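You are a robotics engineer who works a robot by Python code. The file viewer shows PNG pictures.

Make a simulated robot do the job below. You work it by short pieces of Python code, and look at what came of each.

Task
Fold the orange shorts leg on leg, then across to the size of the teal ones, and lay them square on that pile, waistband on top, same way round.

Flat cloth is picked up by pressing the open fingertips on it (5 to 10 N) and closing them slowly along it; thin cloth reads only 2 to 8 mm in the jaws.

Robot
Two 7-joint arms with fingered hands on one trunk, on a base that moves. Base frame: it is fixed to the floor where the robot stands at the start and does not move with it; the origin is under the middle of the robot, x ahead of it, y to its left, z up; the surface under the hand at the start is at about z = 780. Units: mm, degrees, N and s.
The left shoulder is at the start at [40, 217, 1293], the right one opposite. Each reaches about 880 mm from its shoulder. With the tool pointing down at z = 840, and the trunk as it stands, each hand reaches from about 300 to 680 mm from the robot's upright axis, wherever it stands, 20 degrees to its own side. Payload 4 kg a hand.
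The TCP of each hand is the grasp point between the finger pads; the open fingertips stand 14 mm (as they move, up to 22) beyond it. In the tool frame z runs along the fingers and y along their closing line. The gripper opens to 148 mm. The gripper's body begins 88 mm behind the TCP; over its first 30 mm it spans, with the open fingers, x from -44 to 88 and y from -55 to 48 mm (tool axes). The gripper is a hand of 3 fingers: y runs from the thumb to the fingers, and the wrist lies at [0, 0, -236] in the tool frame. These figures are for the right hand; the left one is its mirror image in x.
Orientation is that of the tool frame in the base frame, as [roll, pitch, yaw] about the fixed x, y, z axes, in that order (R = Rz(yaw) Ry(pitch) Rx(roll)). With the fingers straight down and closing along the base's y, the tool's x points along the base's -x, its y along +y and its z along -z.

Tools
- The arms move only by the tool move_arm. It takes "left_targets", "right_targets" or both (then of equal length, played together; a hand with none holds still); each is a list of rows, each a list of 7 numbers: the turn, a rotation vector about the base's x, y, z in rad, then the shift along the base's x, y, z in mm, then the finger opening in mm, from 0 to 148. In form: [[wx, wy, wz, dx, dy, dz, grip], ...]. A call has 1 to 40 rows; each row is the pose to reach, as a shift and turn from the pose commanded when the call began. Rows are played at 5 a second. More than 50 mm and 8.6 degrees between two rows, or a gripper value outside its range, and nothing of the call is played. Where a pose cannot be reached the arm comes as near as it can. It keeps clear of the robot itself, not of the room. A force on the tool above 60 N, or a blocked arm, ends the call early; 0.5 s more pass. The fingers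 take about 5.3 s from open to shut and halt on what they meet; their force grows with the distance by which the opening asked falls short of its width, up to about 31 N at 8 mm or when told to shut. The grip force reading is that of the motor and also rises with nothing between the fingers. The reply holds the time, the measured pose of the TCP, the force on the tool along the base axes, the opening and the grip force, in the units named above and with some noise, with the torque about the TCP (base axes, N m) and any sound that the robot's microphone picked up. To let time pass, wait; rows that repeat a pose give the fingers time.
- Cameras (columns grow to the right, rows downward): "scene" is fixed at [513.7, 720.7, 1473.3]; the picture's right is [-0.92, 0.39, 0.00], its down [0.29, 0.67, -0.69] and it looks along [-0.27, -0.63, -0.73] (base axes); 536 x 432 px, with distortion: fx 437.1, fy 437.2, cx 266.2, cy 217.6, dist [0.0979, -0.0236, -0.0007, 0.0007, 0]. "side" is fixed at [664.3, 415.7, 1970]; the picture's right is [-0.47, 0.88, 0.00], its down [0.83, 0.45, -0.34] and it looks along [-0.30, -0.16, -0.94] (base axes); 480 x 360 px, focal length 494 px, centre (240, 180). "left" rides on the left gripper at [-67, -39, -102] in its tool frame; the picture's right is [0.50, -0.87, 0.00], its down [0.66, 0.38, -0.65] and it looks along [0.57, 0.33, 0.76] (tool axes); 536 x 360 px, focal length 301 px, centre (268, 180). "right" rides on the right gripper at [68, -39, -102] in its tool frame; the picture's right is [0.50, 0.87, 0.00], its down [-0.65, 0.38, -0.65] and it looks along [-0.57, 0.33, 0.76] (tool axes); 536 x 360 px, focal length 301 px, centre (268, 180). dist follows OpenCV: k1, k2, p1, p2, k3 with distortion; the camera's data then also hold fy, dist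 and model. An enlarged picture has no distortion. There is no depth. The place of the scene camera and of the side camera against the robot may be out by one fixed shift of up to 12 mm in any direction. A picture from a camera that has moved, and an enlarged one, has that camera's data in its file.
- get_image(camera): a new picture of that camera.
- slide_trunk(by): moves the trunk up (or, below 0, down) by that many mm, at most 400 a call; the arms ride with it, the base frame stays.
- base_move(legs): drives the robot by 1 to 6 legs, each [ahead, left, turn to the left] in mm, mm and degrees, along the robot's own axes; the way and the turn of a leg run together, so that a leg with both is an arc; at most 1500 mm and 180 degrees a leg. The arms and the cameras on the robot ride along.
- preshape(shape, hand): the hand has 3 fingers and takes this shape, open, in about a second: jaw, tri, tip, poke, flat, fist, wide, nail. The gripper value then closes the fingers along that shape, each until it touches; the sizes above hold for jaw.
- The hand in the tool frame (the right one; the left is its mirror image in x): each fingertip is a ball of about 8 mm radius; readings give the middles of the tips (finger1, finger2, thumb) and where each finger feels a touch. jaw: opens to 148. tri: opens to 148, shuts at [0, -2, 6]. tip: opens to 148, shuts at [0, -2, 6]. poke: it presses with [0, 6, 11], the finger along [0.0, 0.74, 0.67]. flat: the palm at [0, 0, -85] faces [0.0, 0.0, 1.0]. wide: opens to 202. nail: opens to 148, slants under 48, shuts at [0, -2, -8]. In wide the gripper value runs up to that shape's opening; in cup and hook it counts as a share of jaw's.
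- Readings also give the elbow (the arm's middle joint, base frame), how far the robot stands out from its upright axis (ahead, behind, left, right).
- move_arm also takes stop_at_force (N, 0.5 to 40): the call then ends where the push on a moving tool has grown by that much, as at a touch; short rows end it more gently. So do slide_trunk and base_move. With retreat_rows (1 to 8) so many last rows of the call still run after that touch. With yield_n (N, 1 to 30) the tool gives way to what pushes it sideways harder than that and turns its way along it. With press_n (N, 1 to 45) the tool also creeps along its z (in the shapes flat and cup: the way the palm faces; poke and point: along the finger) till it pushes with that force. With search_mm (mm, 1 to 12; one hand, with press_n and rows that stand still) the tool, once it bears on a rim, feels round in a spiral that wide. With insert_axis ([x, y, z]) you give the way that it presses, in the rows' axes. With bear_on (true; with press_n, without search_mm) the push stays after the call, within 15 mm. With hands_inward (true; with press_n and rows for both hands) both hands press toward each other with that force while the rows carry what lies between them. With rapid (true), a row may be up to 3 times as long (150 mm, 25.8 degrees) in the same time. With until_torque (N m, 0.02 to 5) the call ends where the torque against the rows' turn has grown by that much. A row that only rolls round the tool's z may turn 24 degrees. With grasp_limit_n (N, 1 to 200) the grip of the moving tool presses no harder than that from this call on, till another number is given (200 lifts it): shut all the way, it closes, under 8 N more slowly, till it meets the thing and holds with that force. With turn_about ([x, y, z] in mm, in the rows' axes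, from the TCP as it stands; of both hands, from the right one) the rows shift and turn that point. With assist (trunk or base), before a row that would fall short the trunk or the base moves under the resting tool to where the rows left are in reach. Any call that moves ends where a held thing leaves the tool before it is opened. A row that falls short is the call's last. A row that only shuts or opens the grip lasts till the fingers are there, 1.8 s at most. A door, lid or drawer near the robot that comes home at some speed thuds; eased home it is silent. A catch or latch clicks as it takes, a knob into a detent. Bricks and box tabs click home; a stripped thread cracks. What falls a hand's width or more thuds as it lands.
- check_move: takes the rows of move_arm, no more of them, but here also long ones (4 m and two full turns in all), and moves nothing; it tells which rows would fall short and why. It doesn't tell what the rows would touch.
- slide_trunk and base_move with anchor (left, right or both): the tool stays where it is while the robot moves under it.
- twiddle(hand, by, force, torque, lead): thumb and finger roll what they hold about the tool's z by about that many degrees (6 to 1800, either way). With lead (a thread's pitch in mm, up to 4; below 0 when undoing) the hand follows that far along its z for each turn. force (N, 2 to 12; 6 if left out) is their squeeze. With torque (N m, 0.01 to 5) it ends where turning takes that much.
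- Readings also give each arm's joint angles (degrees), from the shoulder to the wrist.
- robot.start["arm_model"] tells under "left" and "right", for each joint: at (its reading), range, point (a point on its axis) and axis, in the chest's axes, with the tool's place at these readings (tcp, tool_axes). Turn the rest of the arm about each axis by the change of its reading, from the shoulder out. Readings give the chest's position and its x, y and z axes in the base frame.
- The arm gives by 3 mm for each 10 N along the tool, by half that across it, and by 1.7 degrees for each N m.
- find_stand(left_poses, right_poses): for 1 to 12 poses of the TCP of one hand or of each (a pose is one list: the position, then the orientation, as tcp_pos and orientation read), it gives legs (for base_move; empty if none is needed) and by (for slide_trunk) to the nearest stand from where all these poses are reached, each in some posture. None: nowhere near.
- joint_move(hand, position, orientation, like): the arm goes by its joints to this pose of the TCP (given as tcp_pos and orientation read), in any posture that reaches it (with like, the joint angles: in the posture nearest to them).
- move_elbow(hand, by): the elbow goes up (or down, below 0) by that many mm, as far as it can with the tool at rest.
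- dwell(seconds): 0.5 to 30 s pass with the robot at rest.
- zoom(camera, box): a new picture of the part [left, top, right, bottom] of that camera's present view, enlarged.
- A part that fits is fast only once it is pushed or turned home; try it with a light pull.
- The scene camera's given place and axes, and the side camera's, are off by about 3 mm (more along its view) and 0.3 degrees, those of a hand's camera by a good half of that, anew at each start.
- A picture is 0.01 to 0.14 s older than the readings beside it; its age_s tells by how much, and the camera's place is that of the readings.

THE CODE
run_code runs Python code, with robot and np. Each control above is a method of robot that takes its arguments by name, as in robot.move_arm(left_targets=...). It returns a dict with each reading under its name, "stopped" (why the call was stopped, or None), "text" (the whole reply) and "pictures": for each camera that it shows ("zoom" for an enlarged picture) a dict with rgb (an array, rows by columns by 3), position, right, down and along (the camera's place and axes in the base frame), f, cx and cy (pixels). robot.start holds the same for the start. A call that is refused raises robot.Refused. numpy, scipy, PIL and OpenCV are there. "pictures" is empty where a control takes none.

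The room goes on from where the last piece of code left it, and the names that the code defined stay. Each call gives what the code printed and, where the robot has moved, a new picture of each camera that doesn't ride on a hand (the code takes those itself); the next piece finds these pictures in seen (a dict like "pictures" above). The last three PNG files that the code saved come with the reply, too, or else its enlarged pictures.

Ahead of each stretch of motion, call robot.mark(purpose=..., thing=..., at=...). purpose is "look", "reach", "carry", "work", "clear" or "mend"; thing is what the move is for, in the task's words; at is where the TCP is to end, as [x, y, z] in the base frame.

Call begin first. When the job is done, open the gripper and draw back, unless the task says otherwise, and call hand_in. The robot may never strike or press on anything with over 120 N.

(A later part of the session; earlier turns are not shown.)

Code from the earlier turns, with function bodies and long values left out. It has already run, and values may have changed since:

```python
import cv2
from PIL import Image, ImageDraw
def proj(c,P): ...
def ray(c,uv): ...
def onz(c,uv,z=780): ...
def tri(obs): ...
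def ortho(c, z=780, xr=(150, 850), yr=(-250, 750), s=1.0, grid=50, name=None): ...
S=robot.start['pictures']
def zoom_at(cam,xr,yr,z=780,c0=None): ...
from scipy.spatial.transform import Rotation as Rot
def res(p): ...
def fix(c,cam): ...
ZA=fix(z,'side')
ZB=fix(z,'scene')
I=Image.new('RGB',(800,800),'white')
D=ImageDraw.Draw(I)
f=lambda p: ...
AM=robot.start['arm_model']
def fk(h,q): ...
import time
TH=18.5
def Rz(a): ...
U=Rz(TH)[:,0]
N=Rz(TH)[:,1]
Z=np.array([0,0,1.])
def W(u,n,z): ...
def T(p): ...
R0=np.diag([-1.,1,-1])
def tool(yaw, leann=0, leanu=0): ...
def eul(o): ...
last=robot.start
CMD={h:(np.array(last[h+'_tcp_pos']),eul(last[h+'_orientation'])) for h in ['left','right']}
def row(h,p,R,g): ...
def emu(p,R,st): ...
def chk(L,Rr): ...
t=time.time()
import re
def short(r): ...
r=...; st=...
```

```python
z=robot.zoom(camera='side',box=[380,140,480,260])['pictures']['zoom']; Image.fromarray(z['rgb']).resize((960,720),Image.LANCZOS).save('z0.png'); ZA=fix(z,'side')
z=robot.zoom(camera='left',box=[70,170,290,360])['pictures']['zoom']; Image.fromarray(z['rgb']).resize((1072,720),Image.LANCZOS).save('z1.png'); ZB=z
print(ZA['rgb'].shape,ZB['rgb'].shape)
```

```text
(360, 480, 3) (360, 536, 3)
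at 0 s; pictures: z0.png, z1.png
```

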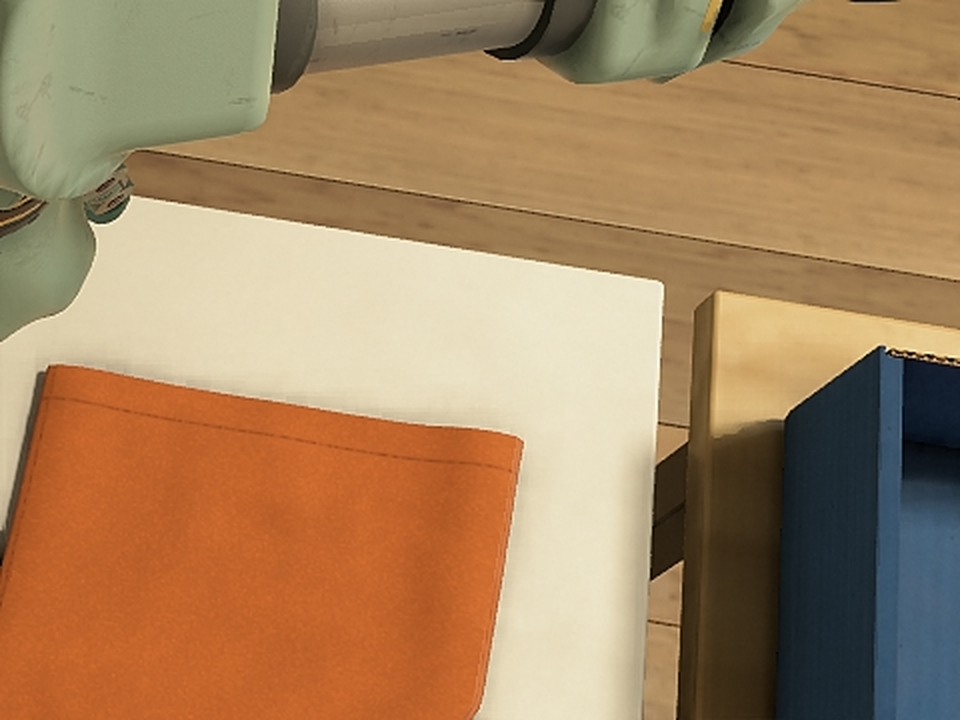

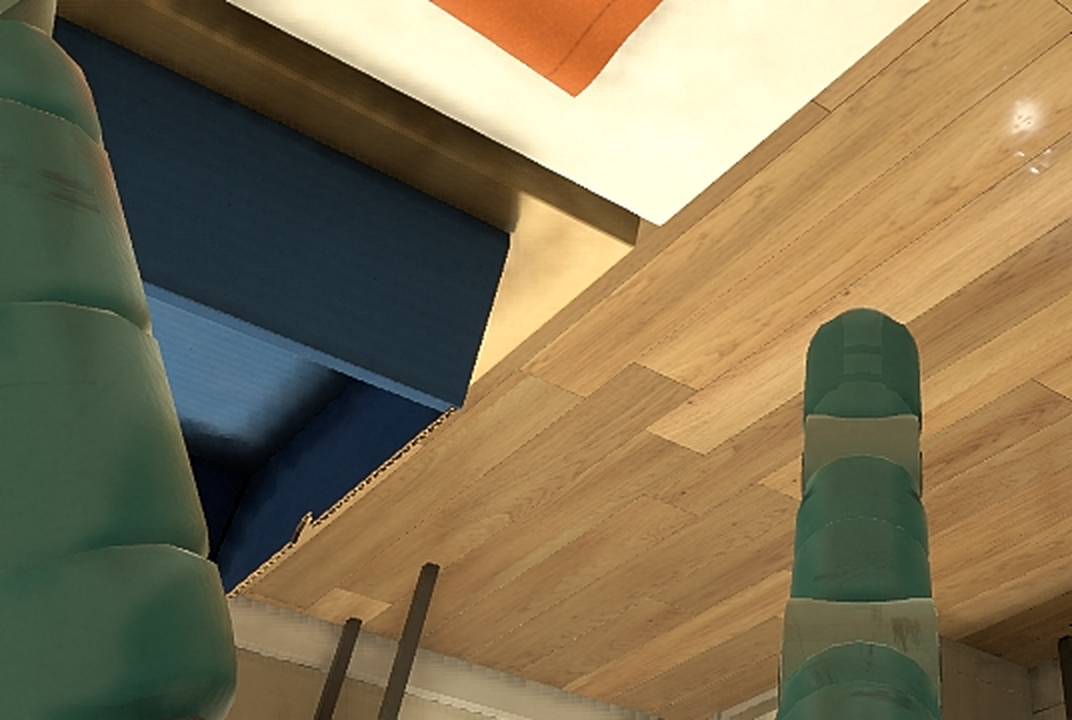

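```python
for a,b in [((716,291),(635,246)),((883,347),(461,408)),((662,282),(661,226)),((789,412),(511,234))]:
    p,e=tri([(ZA,np.array(a)/2),(ZB,np.array(b)/2)]);print(T(p).round(),np.round(e,1))
for dz in [-150,-250]:
 for u0 in [0,25]:
  for hd in [0,6]:
   for n0 in [320,360,400]:
    st=(u0,n0,hd,dz)
    r1=chk([(W(655,200,860),tool(TH),st),(W(655,200,792),tool(TH),st)],[(W(400,125,860),tool(TH),st),(W(400,125,792),tool(TH),st)])
    r=chk([(W(655,340,900),tool(TH),st),(W(655,415,812),tool(TH,20),st)],[(W(400,370,950),tool(TH),st),(W(400,495,812),tool(TH,0),st)])
    print(st,short(r1),' || ',short(r))
```

```text
[282. 605. 782.] [0.4 0.4]
[334. 634. 879.] [0.7 0.7]
[283. 582. 784.] [0.6 0.6]
[333. 636. 784.] [0.9 0.9]
(0, 320, 0, -150) ok  ||  r:88.0/0.0 (1 is at the shoulder)
(0, 360, 0, -150) l:8.0/0.0 the arm is stretched  ||  r:27.0/0.0 (1 is at the shoulder)
(0, 400, 0, -150) l:33.0/1.0 the arm is stretched  ||  ok
(0, 320, 6, -150) l:10.0/0.0 the arm is stretched  ||  r:30.0/0.0 (1 is at the shoulder)
(0, 360, 6, -150) l:34.0/1.0 the arm is stretched  ||  ok
(0, 400, 6, -150) l:60.0/1.0 the arm is stretched  ||  ok
(25, 320, 0, -150) ok  ||  r:79.0/0.0 (1 is at the shoulder)
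(25, 360, 0, -150) ok  ||  r:18.0/0.0 (1 is at the shoulder)
(25, 400, 0, -150) l:10.0/0.0 the arm is stretched  ||  ok
(25, 320, 6, -150) ok  ||  r:23.0/0.0 (1 is at the shoulder)
(25, 360, 6, -150) l:9.0/0.0 the arm is stretched  ||  ok
(25, 400, 6, -150) l:37.0/1.0 the arm is stretched  ||  ok
(0, 320, 0, -250) ok  ||  r:86.0/0.0 (1 is at the shoulder)
(0, 360, 0, -250) l:8.0/0.0 the arm is stretched  ||  r:28.0/0.0 (1 is at the shoulder)
(0, 400, 0, -250) l:34.0/1.0 the arm is stretched  ||  ok
(0, 320, 6, -250) l:11.0/0.0 the arm is stretched  ||  r:30.0/0.0 (1 is at the shoulder)
(0, 360, 6, -250) l:35.0/1.0 the arm is stretched  ||  ok
(0, 400, 6, -250) l:60.0/1.0 the arm is stretched  ||  ok
(25, 320, 0, -250) ok  ||  r:79.0/0.0 (1 is at the shoulder)
(25, 360, 0, -250) ok  ||  r:21.0/0.0 (1 is at the shoulder)
(25, 400, 0, -250) l:11.0/0.0 the arm is stretched  ||  ok
(25, 320, 6, -250) ok  ||  r:24.0/0.0 (1 is at the shoulder)
(25, 360, 6, -250) l:11.0/0.0 the arm is stretched  ||  ok
(25, 400, 6, -250) l:37.0/1.0 the arm is stretched  ||  ok
at 0 s; pictures: scene, side
```

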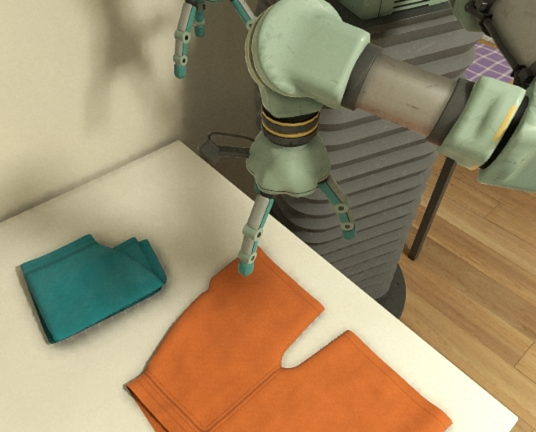

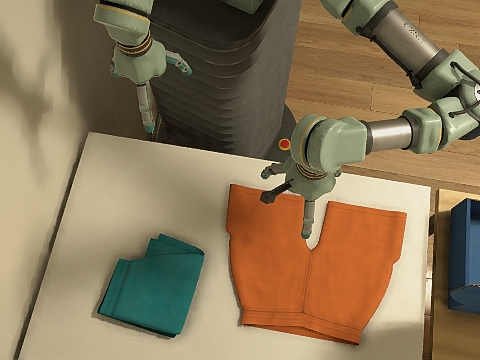

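```python
for uv in [(152,320),(130,334),(322,340),(440,225)]: print('floor leg',T(onz(S['left'],uv,0)).round())
GR={'left':148.,'right':148.}
def sync(r,hs=('left','right')):
    global last
    last=r
    for h in hs: CMD[h]=(np.array(r[h+'_tcp_pos']),eul(r[h+'_orientation']))
def show(r):
    print('t',r['time'],'stopped',r['stopped'],'base',r.get('robot x, y, heading'))
    for h in ['left','right']:
        if h+'_tcp_pos' in r: print(h,'T',T(r[h+'_tcp_pos']).round(1),r[h+'_orientation'],'F',r[h+'_force'],'g',r[h+'_opening'],r[h+'_grip_force'],'elb',T(r[h+'_elbow']).round(),r[h+'_joint angles'])
    for k,v in r.items():
        if any(s in k for s in ['short','sound','touch','note','press']): print(k,v)
from scipy.spatial.transform import Slerp
from scipy.interpolate import PchipInterpolator
def path(h,wps,n,ease=True):
    # wps: list of (p,R,g); smooth path from the commanded pose, n rows
    P=np.array([CMD[h][0]]+[w[0] for w in wps]);Rs=Rot.from_matrix([CMD[h][1]]+[w[1] for w in wps]);G=np.array([GR[h]]+[w[2] for w in wps],float)
    d=np.linalg.norm(np.diff(P,axis=0),axis=1)+np.array([(Rs[i+1]*Rs[i].inv()).magnitude()*150 for i in range(len(wps))])+1e-3
    s=np.r_[0,np.cumsum(d)]/d.sum();t=np.arange(1,n+1)/n
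    if ease: t=0.5*t+0.5*(3*t*t-2*t**3)
    t=np.clip(t,0,s[-1])
    Pi=PchipInterpolator(s,P)(t);Ri=Slerp(s,Rs)(t).as_matrix();Gi=np.interp(t,s,G)
    return list(zip(Pi,Ri,Gi))
def go(L=None,R=None,check=False,resync=False,**kw):
    global last
    a={}
    if L: a['left_targets']=[row('left',*w) for w in L]
    if R: a['right_targets']=[row('right',*w) for w in R]
    if check:
        r=robot.check_move(**a); return short(r)
    r=robot.move_arm(**a,**kw); last=r
    for h,w in (('left',L),('right',R)):
        if w:
            GR[h]=w[-1][2]
            if r['stopped'] or resync or 'press_n' in kw or np.linalg.norm(np.array(r[h+'_tcp_pos'])-w[-1][0])>6: sync(r,[h])
            else: CMD[h]=(np.array(w[-1][0]),w[-1][1])
    show(r); return r
d=W(10,290,0)
robot.mark(purpose='reach',thing='orange shorts, right leg',at=W(657,190,1040).tolist())
r=robot.base_move(legs=[[d[0],d[1],0]]);sync(r);show(r)
RL=tool(-11.5);RR=tool(48.5)
L=path('left',[(W(657,190,1045),RL,40)],20);R=path('right',[(W(394,115,1045),RR,40)],20)
print(go(L,R,check=True))
```

```text
floor leg [-465. 2738.    0.]
floor leg [-449. 3123.    0.]
floor leg [-1847.  2070.     0.]
floor leg [-1137.   529.     0.]
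t 3.0 stopped None base [-80.2, 280.3, -0.1]
left T [ 453.4  538.6 1042.5] [-179.9, -0.1, -180.0] F [1.3, -0.6, 0.0] g 147.9 0.0 elb [ 320.  782. 1237.] [49.6, 75.7, -45.6, 129.6, -137.2, 123.6, -83.3]
right T [ 314.1  209.2 1110.3] [180.0, -0.1, -180.0] F [0.2, 0.0, 0.3] g 147.9 0.0 elb [ 228.   46. 1561.] [140.6, -5.0, -128.8, 124.4, 140.7, -42.0, 10.5]
ok
at 3 s; pictures: scene, side
```

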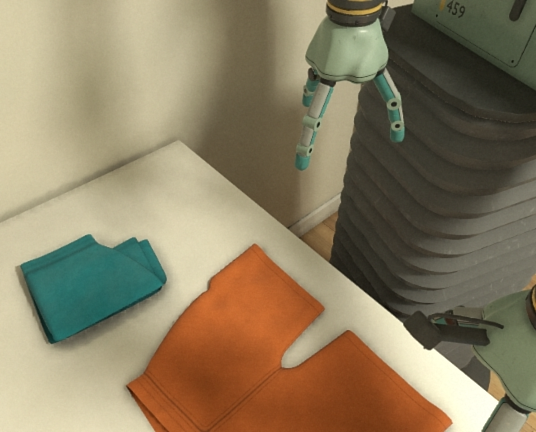

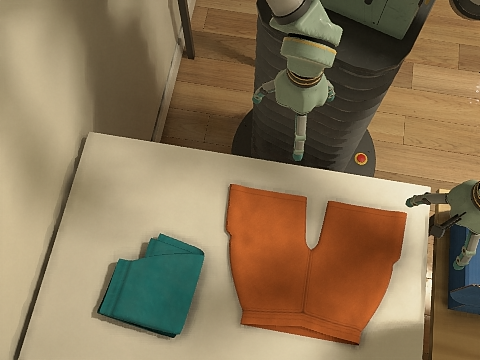

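```python
def orthoT(c,z=786,ur=(260,780),nr=(-200,620),s=1.2,grid=50,name=None,marks=()):
    us=np.arange(ur[1],ur[0],-1/s); ns=np.arange(nr[1],nr[0],-1/s)
    A,B=np.meshgrid(us,ns,indexing='ij')
    P=A[...,None]*U+B[...,None]*N+z*Z
    uv=proj(c,P).astype(np.float32)
    im=cv2.remap(np.ascontiguousarray(c['rgb']),uv[...,0],uv[...,1],cv2.INTER_CUBIC)
    im[((P-c['position'])@c['along'])<=0]=0
    I=Image.fromarray(im);D=ImageDraw.Draw(I,'RGBA')
    if grid:
        for x in range(int(np.ceil(ur[0]/grid))*grid,int(ur[1])+1,grid):
            v=(ur[1]-x)*s; D.line([(0,v),(im.shape[1],v)],fill=(255,255,255,70)); D.text((2,v),str(x),fill=(0,0,255,255))
        for y in range(int(np.ceil(nr[0]/grid))*grid,int(nr[1])+1,grid):
            u=(nr[1]-y)*s; D.line([(u,0),(u,im.shape[0])],fill=(255,255,255,70)); D.text((u+2,2),str(y),fill=(0,0,255,255))
    for m in marks:
        x,y=(nr[1]-m[1])*s,(ur[1]-m[0])*s; r=(m[2] if len(m)>2 else 2)*s; D.ellipse([x-r,y-r,x+r,y+r],outline=(0,0,255,255))
    if name: I.save(name)
    return I
def zoomT(cam,ur,nr,z=786):
    c=robot.get_image(camera=cam)['pictures'][cam]
    uv=proj(fix(c,cam),np.array([W(a,b,z) for a in ur for b in nr]));H,Wd=c['rgb'].shape[:2]
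    b=[max(0,uv[:,0].min()),max(0,uv[:,1].min()),min(Wd,uv[:,0].max()),min(H,uv[:,1].max())]
    return fix(robot.zoom(camera=cam,box=[int(v) for v in b])['pictures']['zoom'],cam)
REF=zoomT('side',(340,710),(60,550));orthoT(REF,z=788,ur=(330,720),nr=(50,560),s=2,name='ref.png')
go(L,R)
r=robot.slide_trunk(by=-190);sync(r);show(r)
print(r['left_fingertips'],r['right_fingertips'])
def tips(h,r=None):
    r=r or last
    return np.array([T(np.array(r[h+'_tcp_pos'])+eul(r[h+'_orientation'])@np.array(t)) for t in r[h+'_fingertips']])
HC={h:robot.get_image(camera=h)['pictures'][h] for h in ['left','right']}
Image.fromarray(np.hstack([HC['left']['rgb'],HC['right']['rgb']])).save('h.png')
a=orthoT(HC['left'],z=788,ur=(590,730),nr=(130,270),s=4,grid=10,marks=[(t[0],t[1],8) for t in tips('left')])
b=orthoT(HC['right'],z=788,ur=(330,470),nr=(50,190),s=4,grid=10,marks=[(t[0],t[1],8) for t in tips('right')])
Image.fromarray(np.hstack([np.array(a),np.array(b)])).save('o1.png')
```

```text
t 8.5 stopped None base [-80.2, 280.3, -0.1]
left T [ 655.   189.9 1045.8] [179.9, -0.1, 168.8] F [0.1, -0.8, -0.9] g 40.0 0.1 elb [ 474.  409. 1265.] [84.5, 11.4, -77.4, 51.5, -141.1, 117.4, -101.8]
right T [ 392.   114.8 1045.9] [179.8, -0.2, -131.7] F [0.0, 0.2, -0.5] g 40.0 0.0 elb [ 275.  -85. 1444.] [117.5, 12.2, -127.1, 113.4, 123.6, -62.3, -34.8]
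t 11.5 stopped None base [-80.2, 280.3, -0.1]
left T [655.1 190.4 856.8] [179.9, -0.1, 168.8] F [0.7, -0.7, -0.3] g 40.0 0.1 elb [ 474.  408. 1074.] [84.4, 11.3, -76.7, 51.1, -142.0, 117.9, -102.5]
right T [392.6 114.9 856.3] [179.8, -0.2, -131.7] F [0.5, 0.1, 0.5] g 40.0 0.0 elb [ 275.  -83. 1256.] [117.9, 11.9, -127.7, 113.1, 124.1, -61.6, -35.6]
[[-23.6, 13.8, 5.9], [24.4, 13.0, 6.0], [0.0, -28.2, 6.2]] [[23.4, 13.1, 6.0], [-24.6, 13.5, 5.7], [0.1, -28.7, 6.5]]
at 11 s; pictures: scene, side, ref.png, h.png, o1.png
```

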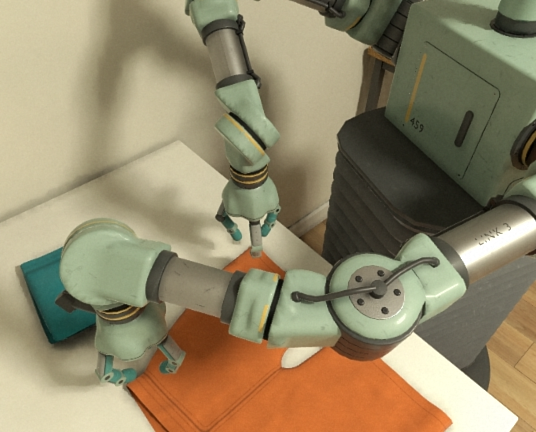

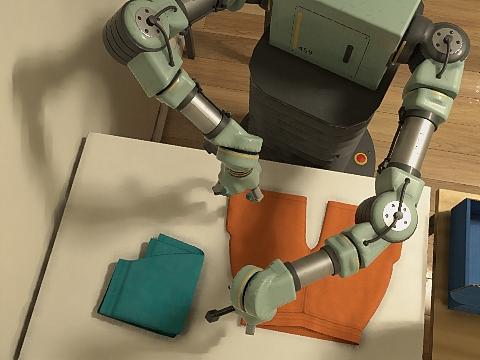

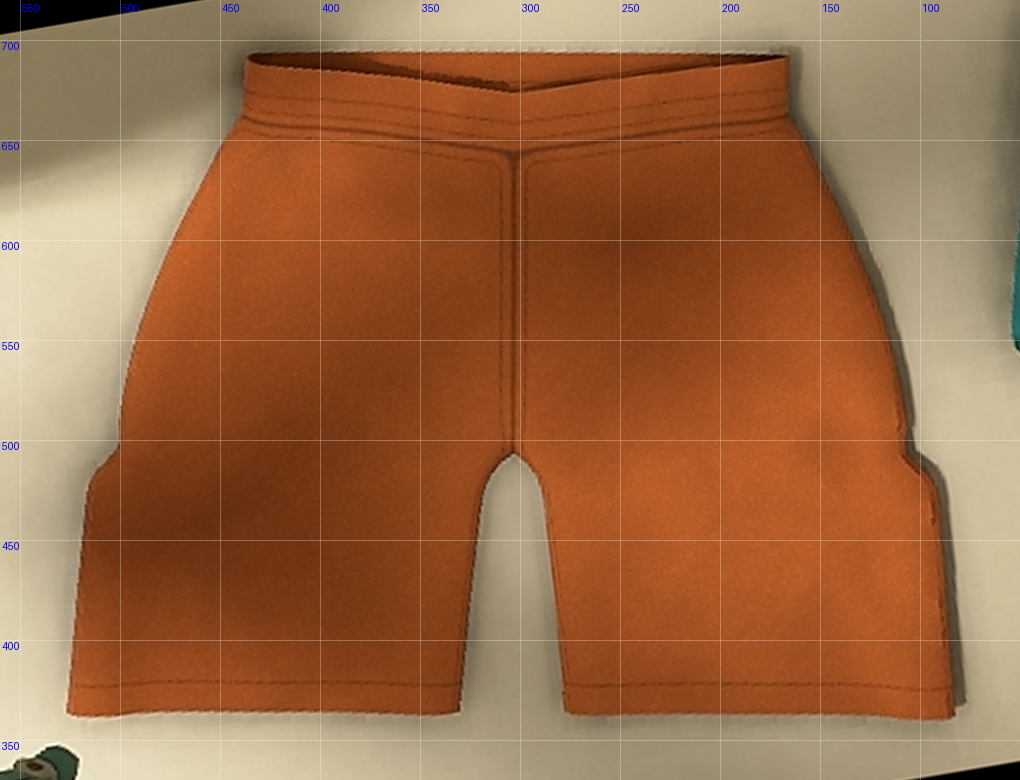

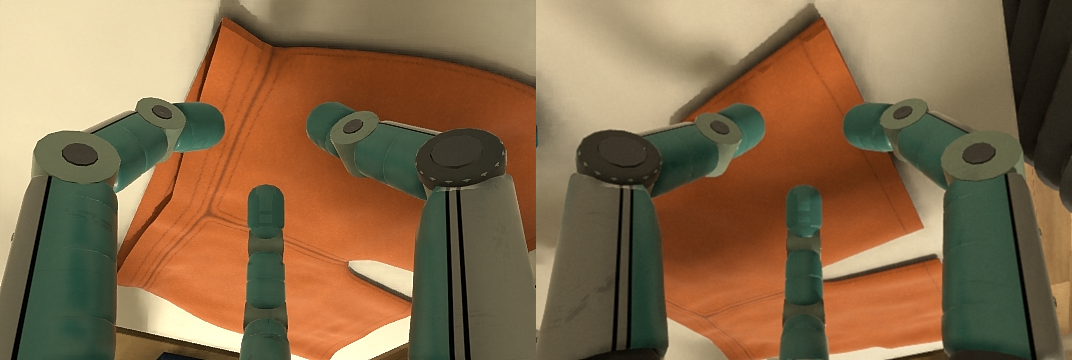

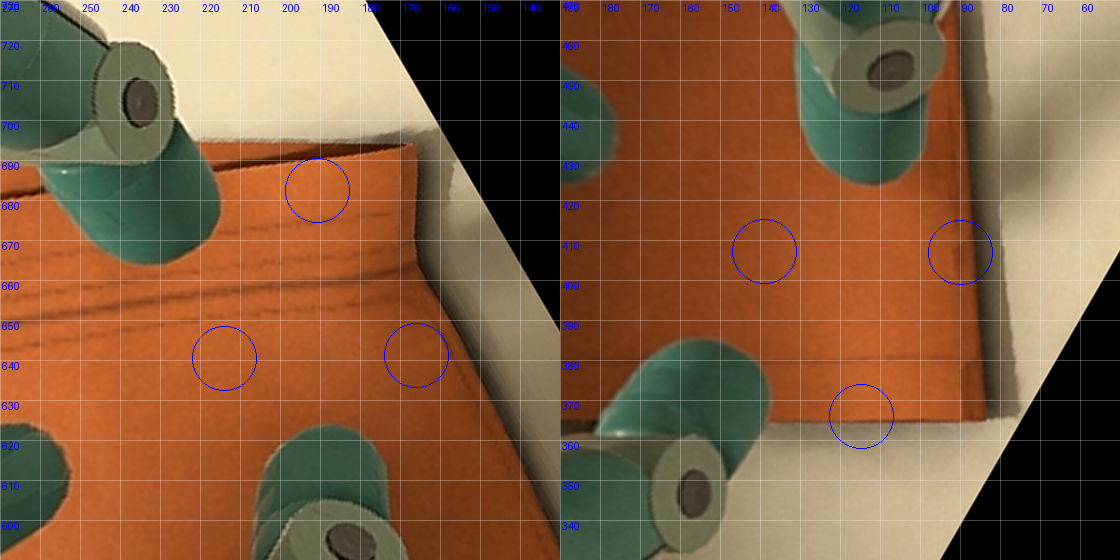

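```python
pL=W(659,187,809);pR=W(397,118,809)
robot.mark(purpose='reach',thing='orange shorts, right leg corners',at=pL.tolist())
go(path('left',[(pL,RL,40)],5),path('right',[(pR,RR,40)],5))
hold=lambda h,n,g=None:[(CMD[h][0],CMD[h][1],GR[h] if g is None else g)]*n
r=go(hold('left',10),hold('right',10),press_n=7)
print(r['text'])
def hands(name='h.png'):
    global HC
    HC={h:robot.get_image(camera=h)['pictures'][h] for h in ['left','right']}
    Image.fromarray(np.hstack([HC['left']['rgb'],HC['right']['rgb']])).resize((1608,540),Image.LANCZOS).save(name)
hands()
```

```text
t 13.0 stopped None base [-80.2, 280.3, -0.1]
left T [659.  186.4 808. ] [180.0, 0.2, 168.3] F [0.0, -0.6, -0.4] g 40.0 0.1 elb [ 469.  399. 1046.] [80.0, 9.7, -76.2, 47.4, -142.1, 111.9, -102.0]
right T [397.1 117.7 808.5] [-179.9, 0.3, -131.2] F [0.3, -0.8, 0.4] g 40.0 0.1 elb [ 293.  -85. 1211.] [110.4, 11.4, -127.4, 111.7, 115.0, -61.6, -31.2]
t 15.6 stopped None base [-80.2, 280.3, -0.1]
left T [659.4 186.2 796.7] [179.9, 0.5, 168.3] F [-0.1, -0.5, 8.0] g 40.0 0.0 elb [ 467.  396. 1039.] [79.0, 9.2, -76.2, 46.1, -142.1, 110.0, -101.8]
right T [396.  118.  796.9] [-180.0, 0.3, -131.2] F [0.2, -1.7, 7.4] g 39.8 0.1 elb [ 297.  -84. 1201.] [108.7, 11.2, -127.9, 111.0, 113.4, -61.1, -31.0]
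time: 15.6
left_tcp_pos: [566.2, 385.8, 796.7]
left_orientation: [179.9, 0.5, 168.3]
left_force: [-0.1, -0.5, 8.0]
left_mean force: [0.25, -0.38, 4.63]
left_wrist_torque: [0.15, -0.06, 0.04]
left_opening: 40.0
left_grip_force: 0.0
left_shape: jaw
left_fingertips: [[-22.2, 14.1, 5.6], [23.5, 14.3, 5.7], [0.0, -28.2, 6.2]]
left_joint angles: [79.0, 9.2, -76.2, 46.1, -142.1, 110.0, -101.8]
left_elbow: [317.0, 524.0, 1039.0]
right_tcp_pos: [338.1, 237.6, 796.9]
right_orientation: [-180.0, 0.3, -131.2]
right_force: [0.2, -1.7, 7.4]
right_mean force: [-0.16, -1.17, 4.14]
right_wrist_torque: [0.13, 0.16, 0.01]
right_opening: 39.8
right_grip_force: 0.1
right_shape: jaw
right_fingertips: [[24.3, 13.2, 5.7], [-23.4, 14.6, 5.8], [0.1, -28.7, 6.5]]
right_joint angles: [108.7, 11.2, -127.9, 111.0, 113.4, -61.1, -31.0]
right_elbow: [308.0, 14.0, 1201.0]
left joints allow a turn about the tool's z of: [70.0, -280.0]
right joints allow a turn about the tool's z of: [220.0, -150.0]
trunk travel left (down, up): [-272.0, 233.0]
robot x, y, heading: [-80.2, 280.3, -0.1]
stands out: [730.0, 280.0, 320.0, 330.0]
chest position: [-78.2, 277.2, 1101.4]
chest axes: [[1.0, 0.0014, -0.0036], [-0.0014, 1.0, 0.0001], [0.0036, -0.0001, 1.0]]
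at 16 s; pictures: scene, side, h.png
```

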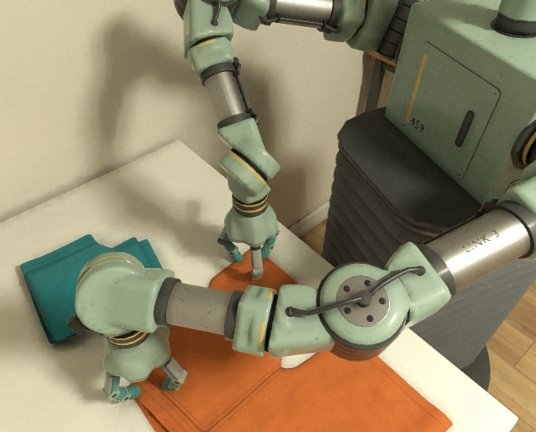

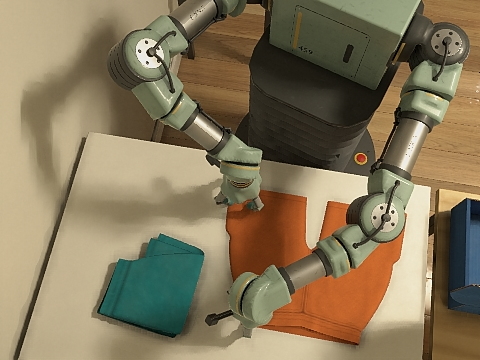

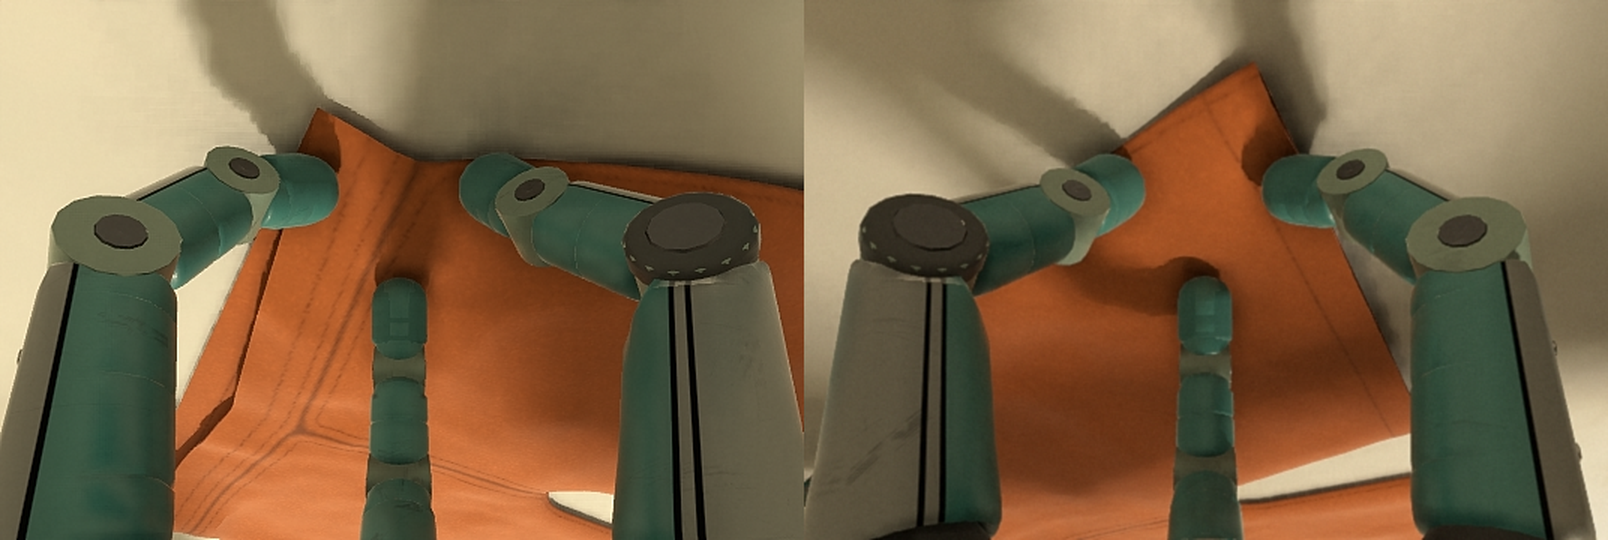

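```python
robot.mark(purpose='work',thing='orange shorts, pinch right leg corners',at=W(650,202,797).tolist())
def pinch(h,dT,g0,n=10,extra=3):
    p,R=CMD[h];d=W(dT[0],dT[1],0)
    rows=[(p+d*min(1,(i+1)/n*1.05),R,g0*(1-(i+1)/n)) for i in range(n)]
    return rows+[rows[-1]]*extra
r=go(pinch('left',(-8.5,14.7),40),pinch('right',(8.5,14.7),40),press_n=7)
print(r['left_fingertips'],r['right_fingertips'],[ (k,v) for k,v in r.items() if 'feel' in k or 'touch' in k])
hands()
```

```text
t 16.9 stopped stopped in row 4 (left hand): the held thing left the tool; the commanded pose is now the measured one base [-80.2, 280.3, -0.1]
left T [656.4 189.7 793.1] [-179.9, 0.2, 168.3] F [-0.2, -0.3, 2.5] g 10.8 20.1 elb [ 468.  403. 1036.] [78.5, 10.3, -76.3, 48.4, -142.0, 110.2, -100.9]
right T [398.4 121.8 794.5] [-179.9, 0.4, -131.2] F [-0.7, 0.7, 2.7] g 17.5 20.4 elb [ 299.  -81. 1200.] [108.4, 10.5, -127.8, 110.6, 113.0, -61.0, -30.4]
[[-5.1, 2.0, 0.6], [5.6, 2.1, 0.9], [0.3, -7.8, 1.4]] [[6.2, 3.7, 1.4], [-5.8, 2.0, 0.3], [0.4, -11.6, 2.1]] []
at 17 s; pictures: scene, side, h.png
```

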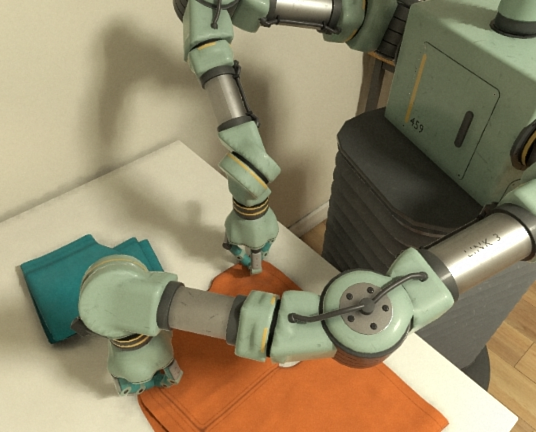

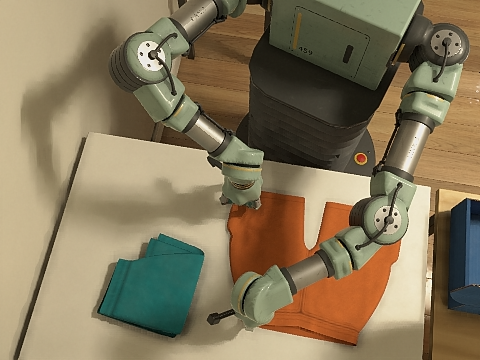

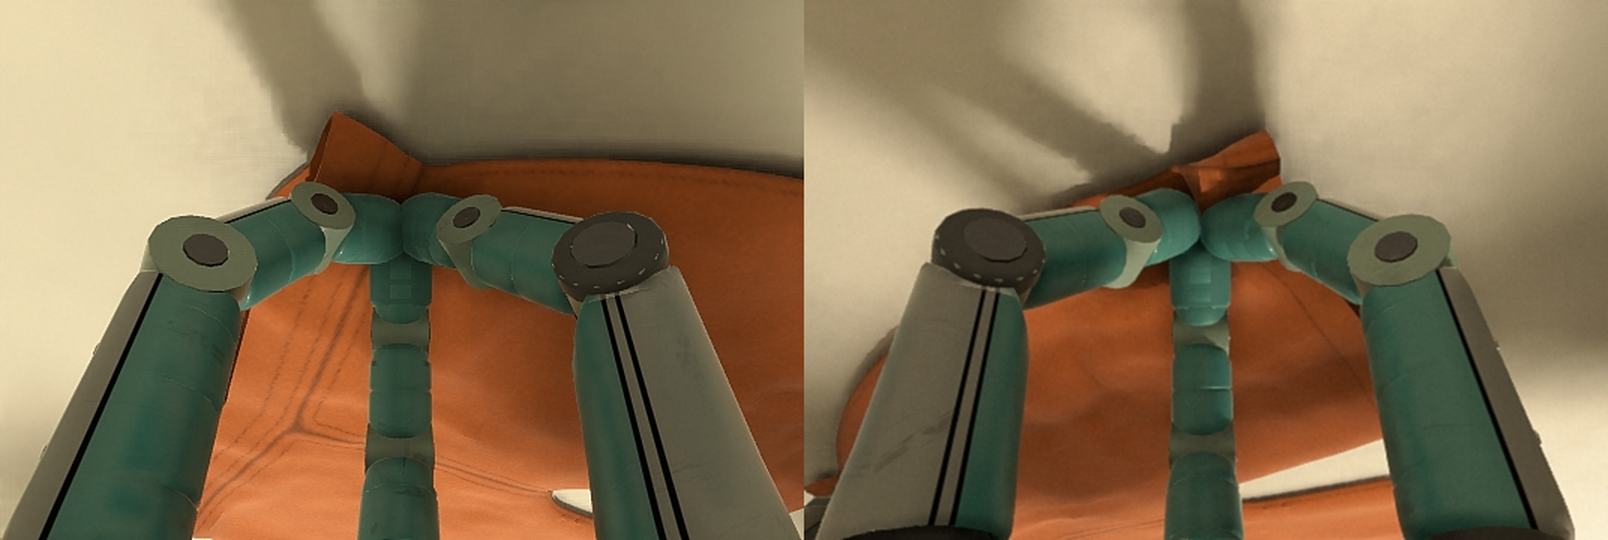

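```python
print(last['text'])
def hz(box=[170,50,370,200],name='h.png'):
    a=[robot.zoom(camera=h,box=box)['pictures']['zoom']['rgb'] for h in ['left','right']]
    im=np.hstack(a);Image.fromarray(im).resize((int(im.shape[1]*1.5),int(im.shape[0]*1.5)),Image.LANCZOS).save(name)
hz()
def zs(cam,box,name,k=1.7):
    z=robot.zoom(camera=cam,box=box)['pictures']['zoom'];im=z['rgb']
    Image.fromarray(im).resize((int(im.shape[1]*k),int(im.shape[0]*k)),Image.LANCZOS).save(name);return fix(z,cam)
zs('scene',[90,340,200,430],'z0.png');zs('scene',[195,225,305,315],'z1.png')
```

```text
time: 16.9
left_tcp_pos: [562.3, 388.2, 793.1]
left_orientation: [-179.9, 0.2, 168.3]
left_force: [-0.2, -0.3, 2.5]
left_wrist_torque: [0.0, 0.06, -0.01]
left_opening: 10.8
left_grip_force: 20.1
left_shape: jaw
left_fingertips: [[-5.1, 2.0, 0.6], [5.6, 2.1, 0.9], [0.3, -7.8, 1.4]]
left_joint angles: [78.5, 10.3, -76.3, 48.4, -142.0, 110.2, -100.9]
left_elbow: [316.0, 531.0, 1036.0]
right_tcp_pos: [339.2, 241.9, 794.5]
right_orientation: [-179.9, 0.4, -131.2]
right_force: [-0.7, 0.7, 2.7]
right_wrist_torque: [-0.01, -0.11, 0.01]
right_opening: 17.5
right_grip_force: 20.4
right_shape: jaw
right_fingertips: [[6.2, 3.7, 1.4], [-5.8, 2.0, 0.3], [0.4, -11.6, 2.1]]
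right_joint angles: [108.4, 10.5, -127.8, 110.6, 113.0, -61.0, -30.4]
right_elbow: [309.0, 18.0, 1200.0]
left joints allow a turn about the tool's z of: [70.0, -280.0]
right joints allow a turn about the tool's z of: [220.0, -150.0]
trunk travel left (down, up): [-272.0, 234.0]
robot x, y, heading: [-80.2, 280.3, -0.1]
stands out: [730.0, 280.0, 330.0, 330.0]
chest position: [-76.9, 277.4, 1101.4]
chest axes: [[1.0, 0.0014, -0.0049], [-0.0014, 1.0, -0.0001], [0.0049, 0.0001, 1.0]]
stopped in row 4 (left hand): the held thing left the tool; the commanded pose is now the measured one
at 17 s; pictures: h.png, z0.png, z1.png
```

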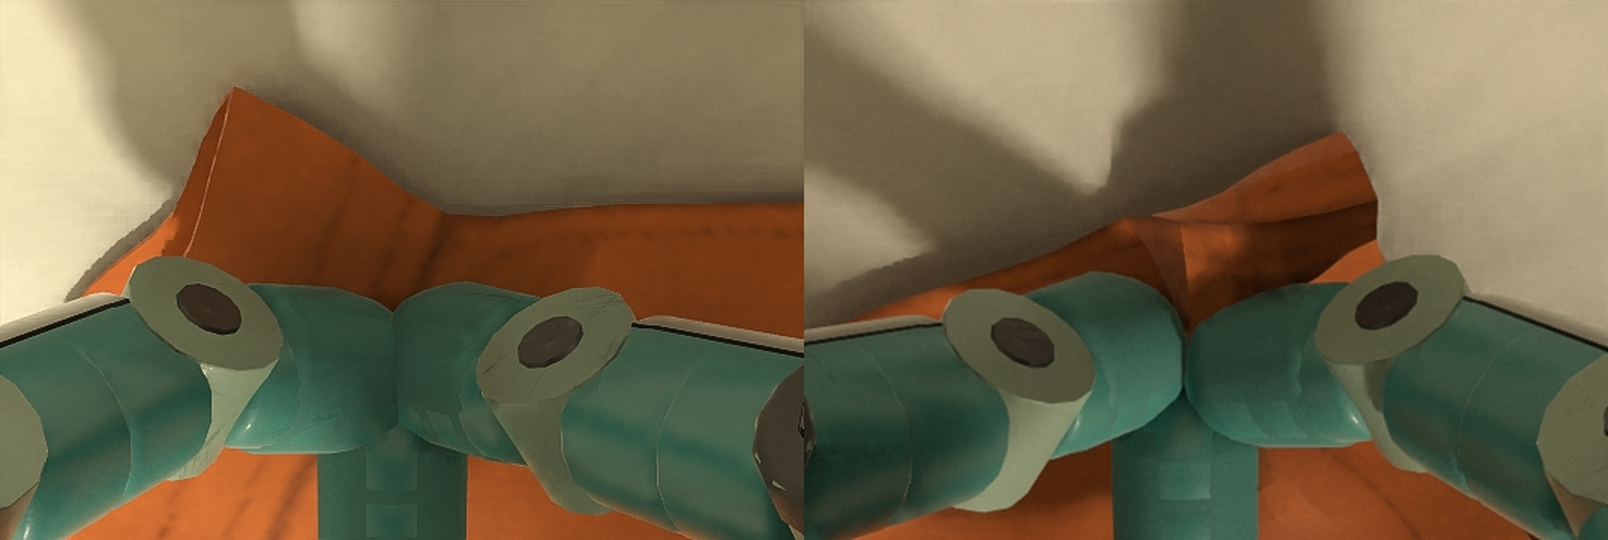

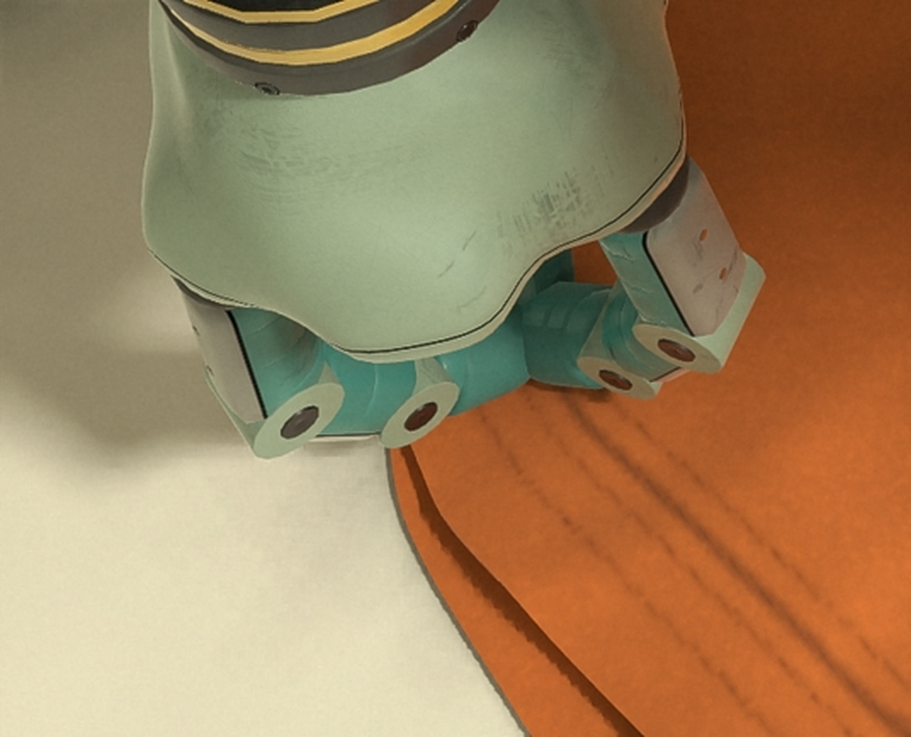

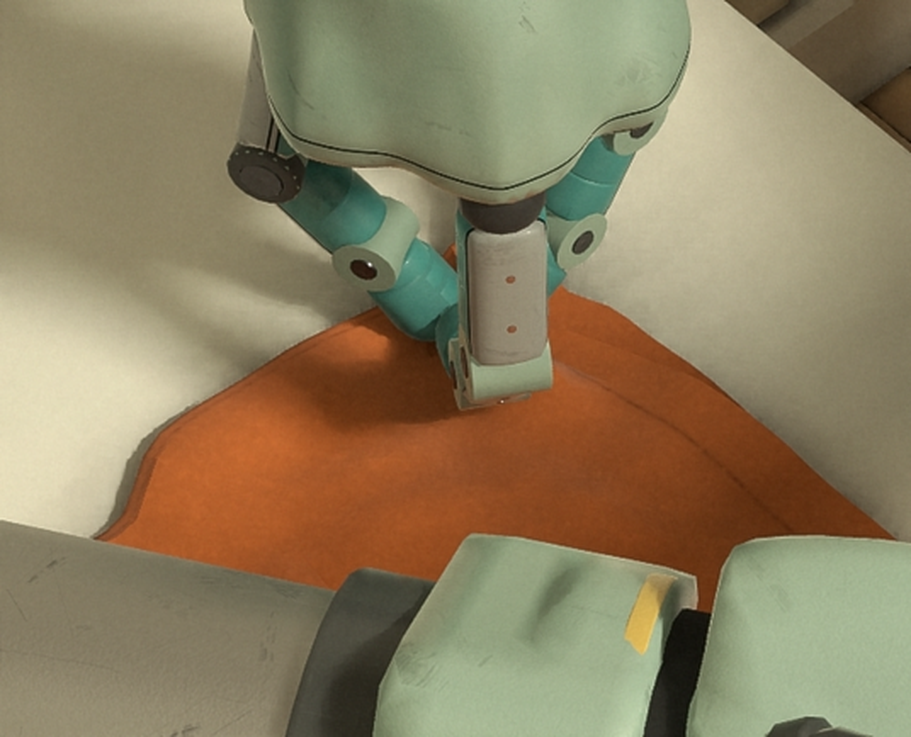

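```python
GR['left']=GR['right']=0
robot.mark(purpose='work',thing='orange shorts, fold leg on leg',at=W(656,200,825).tolist())
a,b=CMD['left'][0],CMD['right'][0]
L=hold('left',2,0)+[(a+W(0,k*k*0.3,6*k),RL,0) for k in range(1,6)]
R=hold('right',2,0)+[(b+W(0,k*k*0.3,7*k),RR,0) for k in range(1,6)]
r=go(L,R);print(r['left_fingertips'],r['right_fingertips'])
hands();zs('scene',[70,310,230,430],'z0.png');
```

```text
t 18.6 stopped stopped in row 6 (left hand): the held thing left the tool; the commanded pose is now the measured one base [-80.2, 280.3, -0.1]
left T [656.9 193.7 813.2] [-179.9, 0.2, 168.3] F [0.1, -0.6, -0.7] g 0.7 1.2 elb [ 471.  410. 1049.] [80.5, 11.5, -77.0, 50.5, -141.2, 112.4, -101.0]
right T [398.7 124.6 818. ] [-179.9, -0.1, -131.6] F [0.1, -0.5, -0.7] g 14.7 30.9 elb [ 294.  -79. 1217.] [111.2, 10.6, -126.4, 110.9, 117.6, -62.9, -31.2]
[[-8.3, 3.9, 6.4], [7.5, 3.7, 6.0], [-0.2, -9.2, 5.3]] [[6.8, 4.0, 1.8], [-5.5, 2.6, 1.1], [0.6, -9.1, 2.6]]
at 19 s; pictures: scene, side, h.png, z0.png
```

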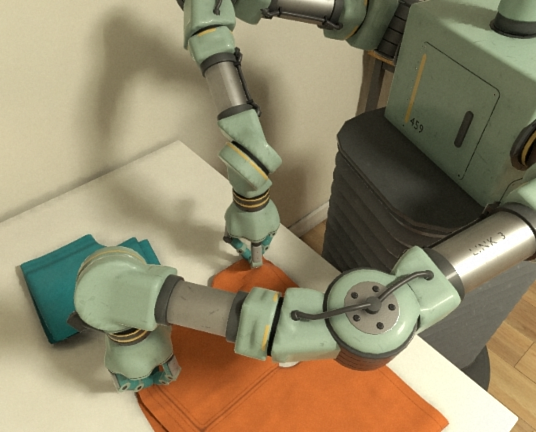

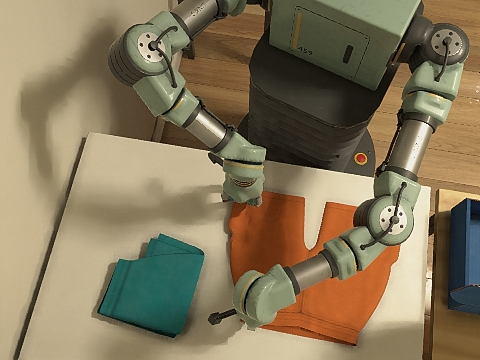

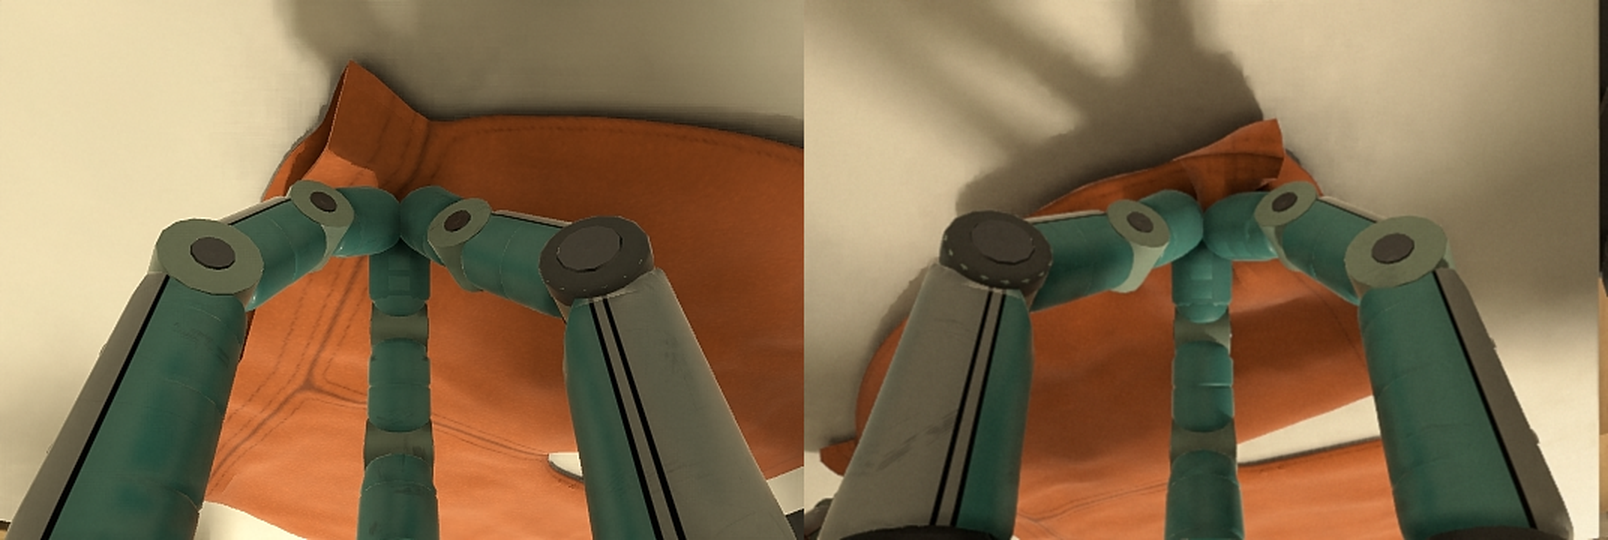

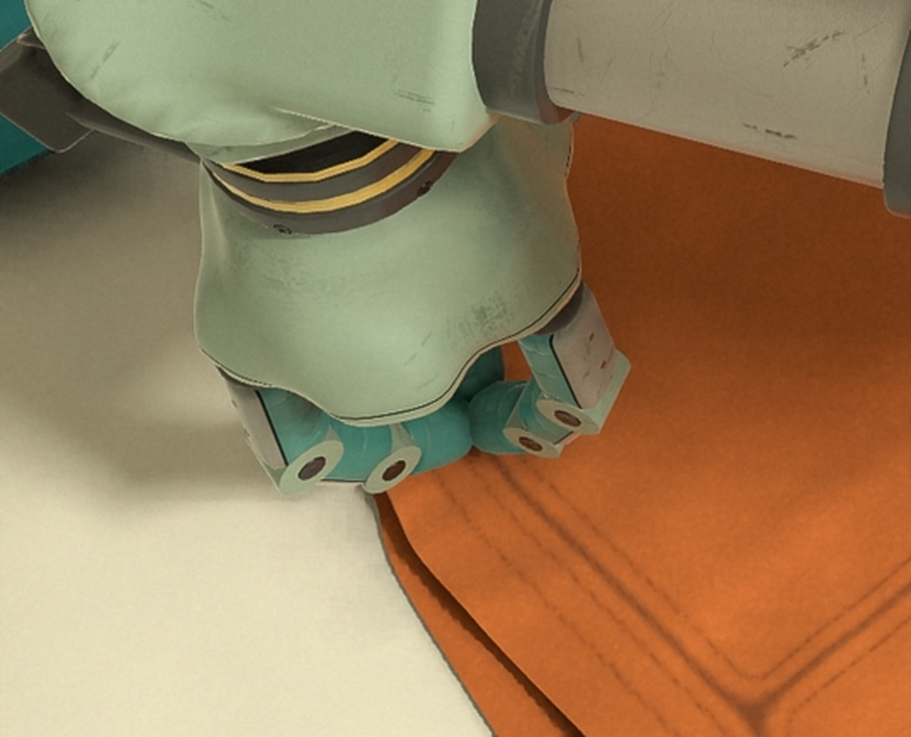

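```python
robot.mark(purpose='mend',thing='orange shorts, waist corner',at=W(648,197,812).tolist())
r=go(path('left',[(W(648,197,816),RL,62)],4)+[(W(648,197,816),RL,62)]*2)
hands()
a=orthoT(HC['left'],z=790,ur=(570,730),nr=(110,290),s=4,grid=10,marks=[(t[0],t[1],8) for t in tips('left')],name='o1.png')
zs('scene',[70,310,230,430],'z0.png');print(tips('left').round())
```

```text
t 20.0 stopped None base [-80.2, 280.3, -0.1]
left T [647.7 197.5 816.3] [-179.9, 0.2, 168.3] F [0.8, 0.1, 0.1] g 61.4 0.0 elb [ 474.  423. 1048.] [80.3, 13.5, -77.2, 55.6, -141.3, 113.5, -98.5]
right T [398.5 124.6 818. ] [-179.9, -0.1, -131.6] F [0.2, -0.1, -0.9] g 14.7 30.9 elb [ 293.  -79. 1217.] [111.2, 10.6, -126.4, 111.0, 117.6, -62.9, -31.2]
[[686. 198. 810.]
 [629. 232. 811.]
 [629. 164. 809.]]
at 20 s; pictures: scene, side, h.png, o1.png, z0.png
```

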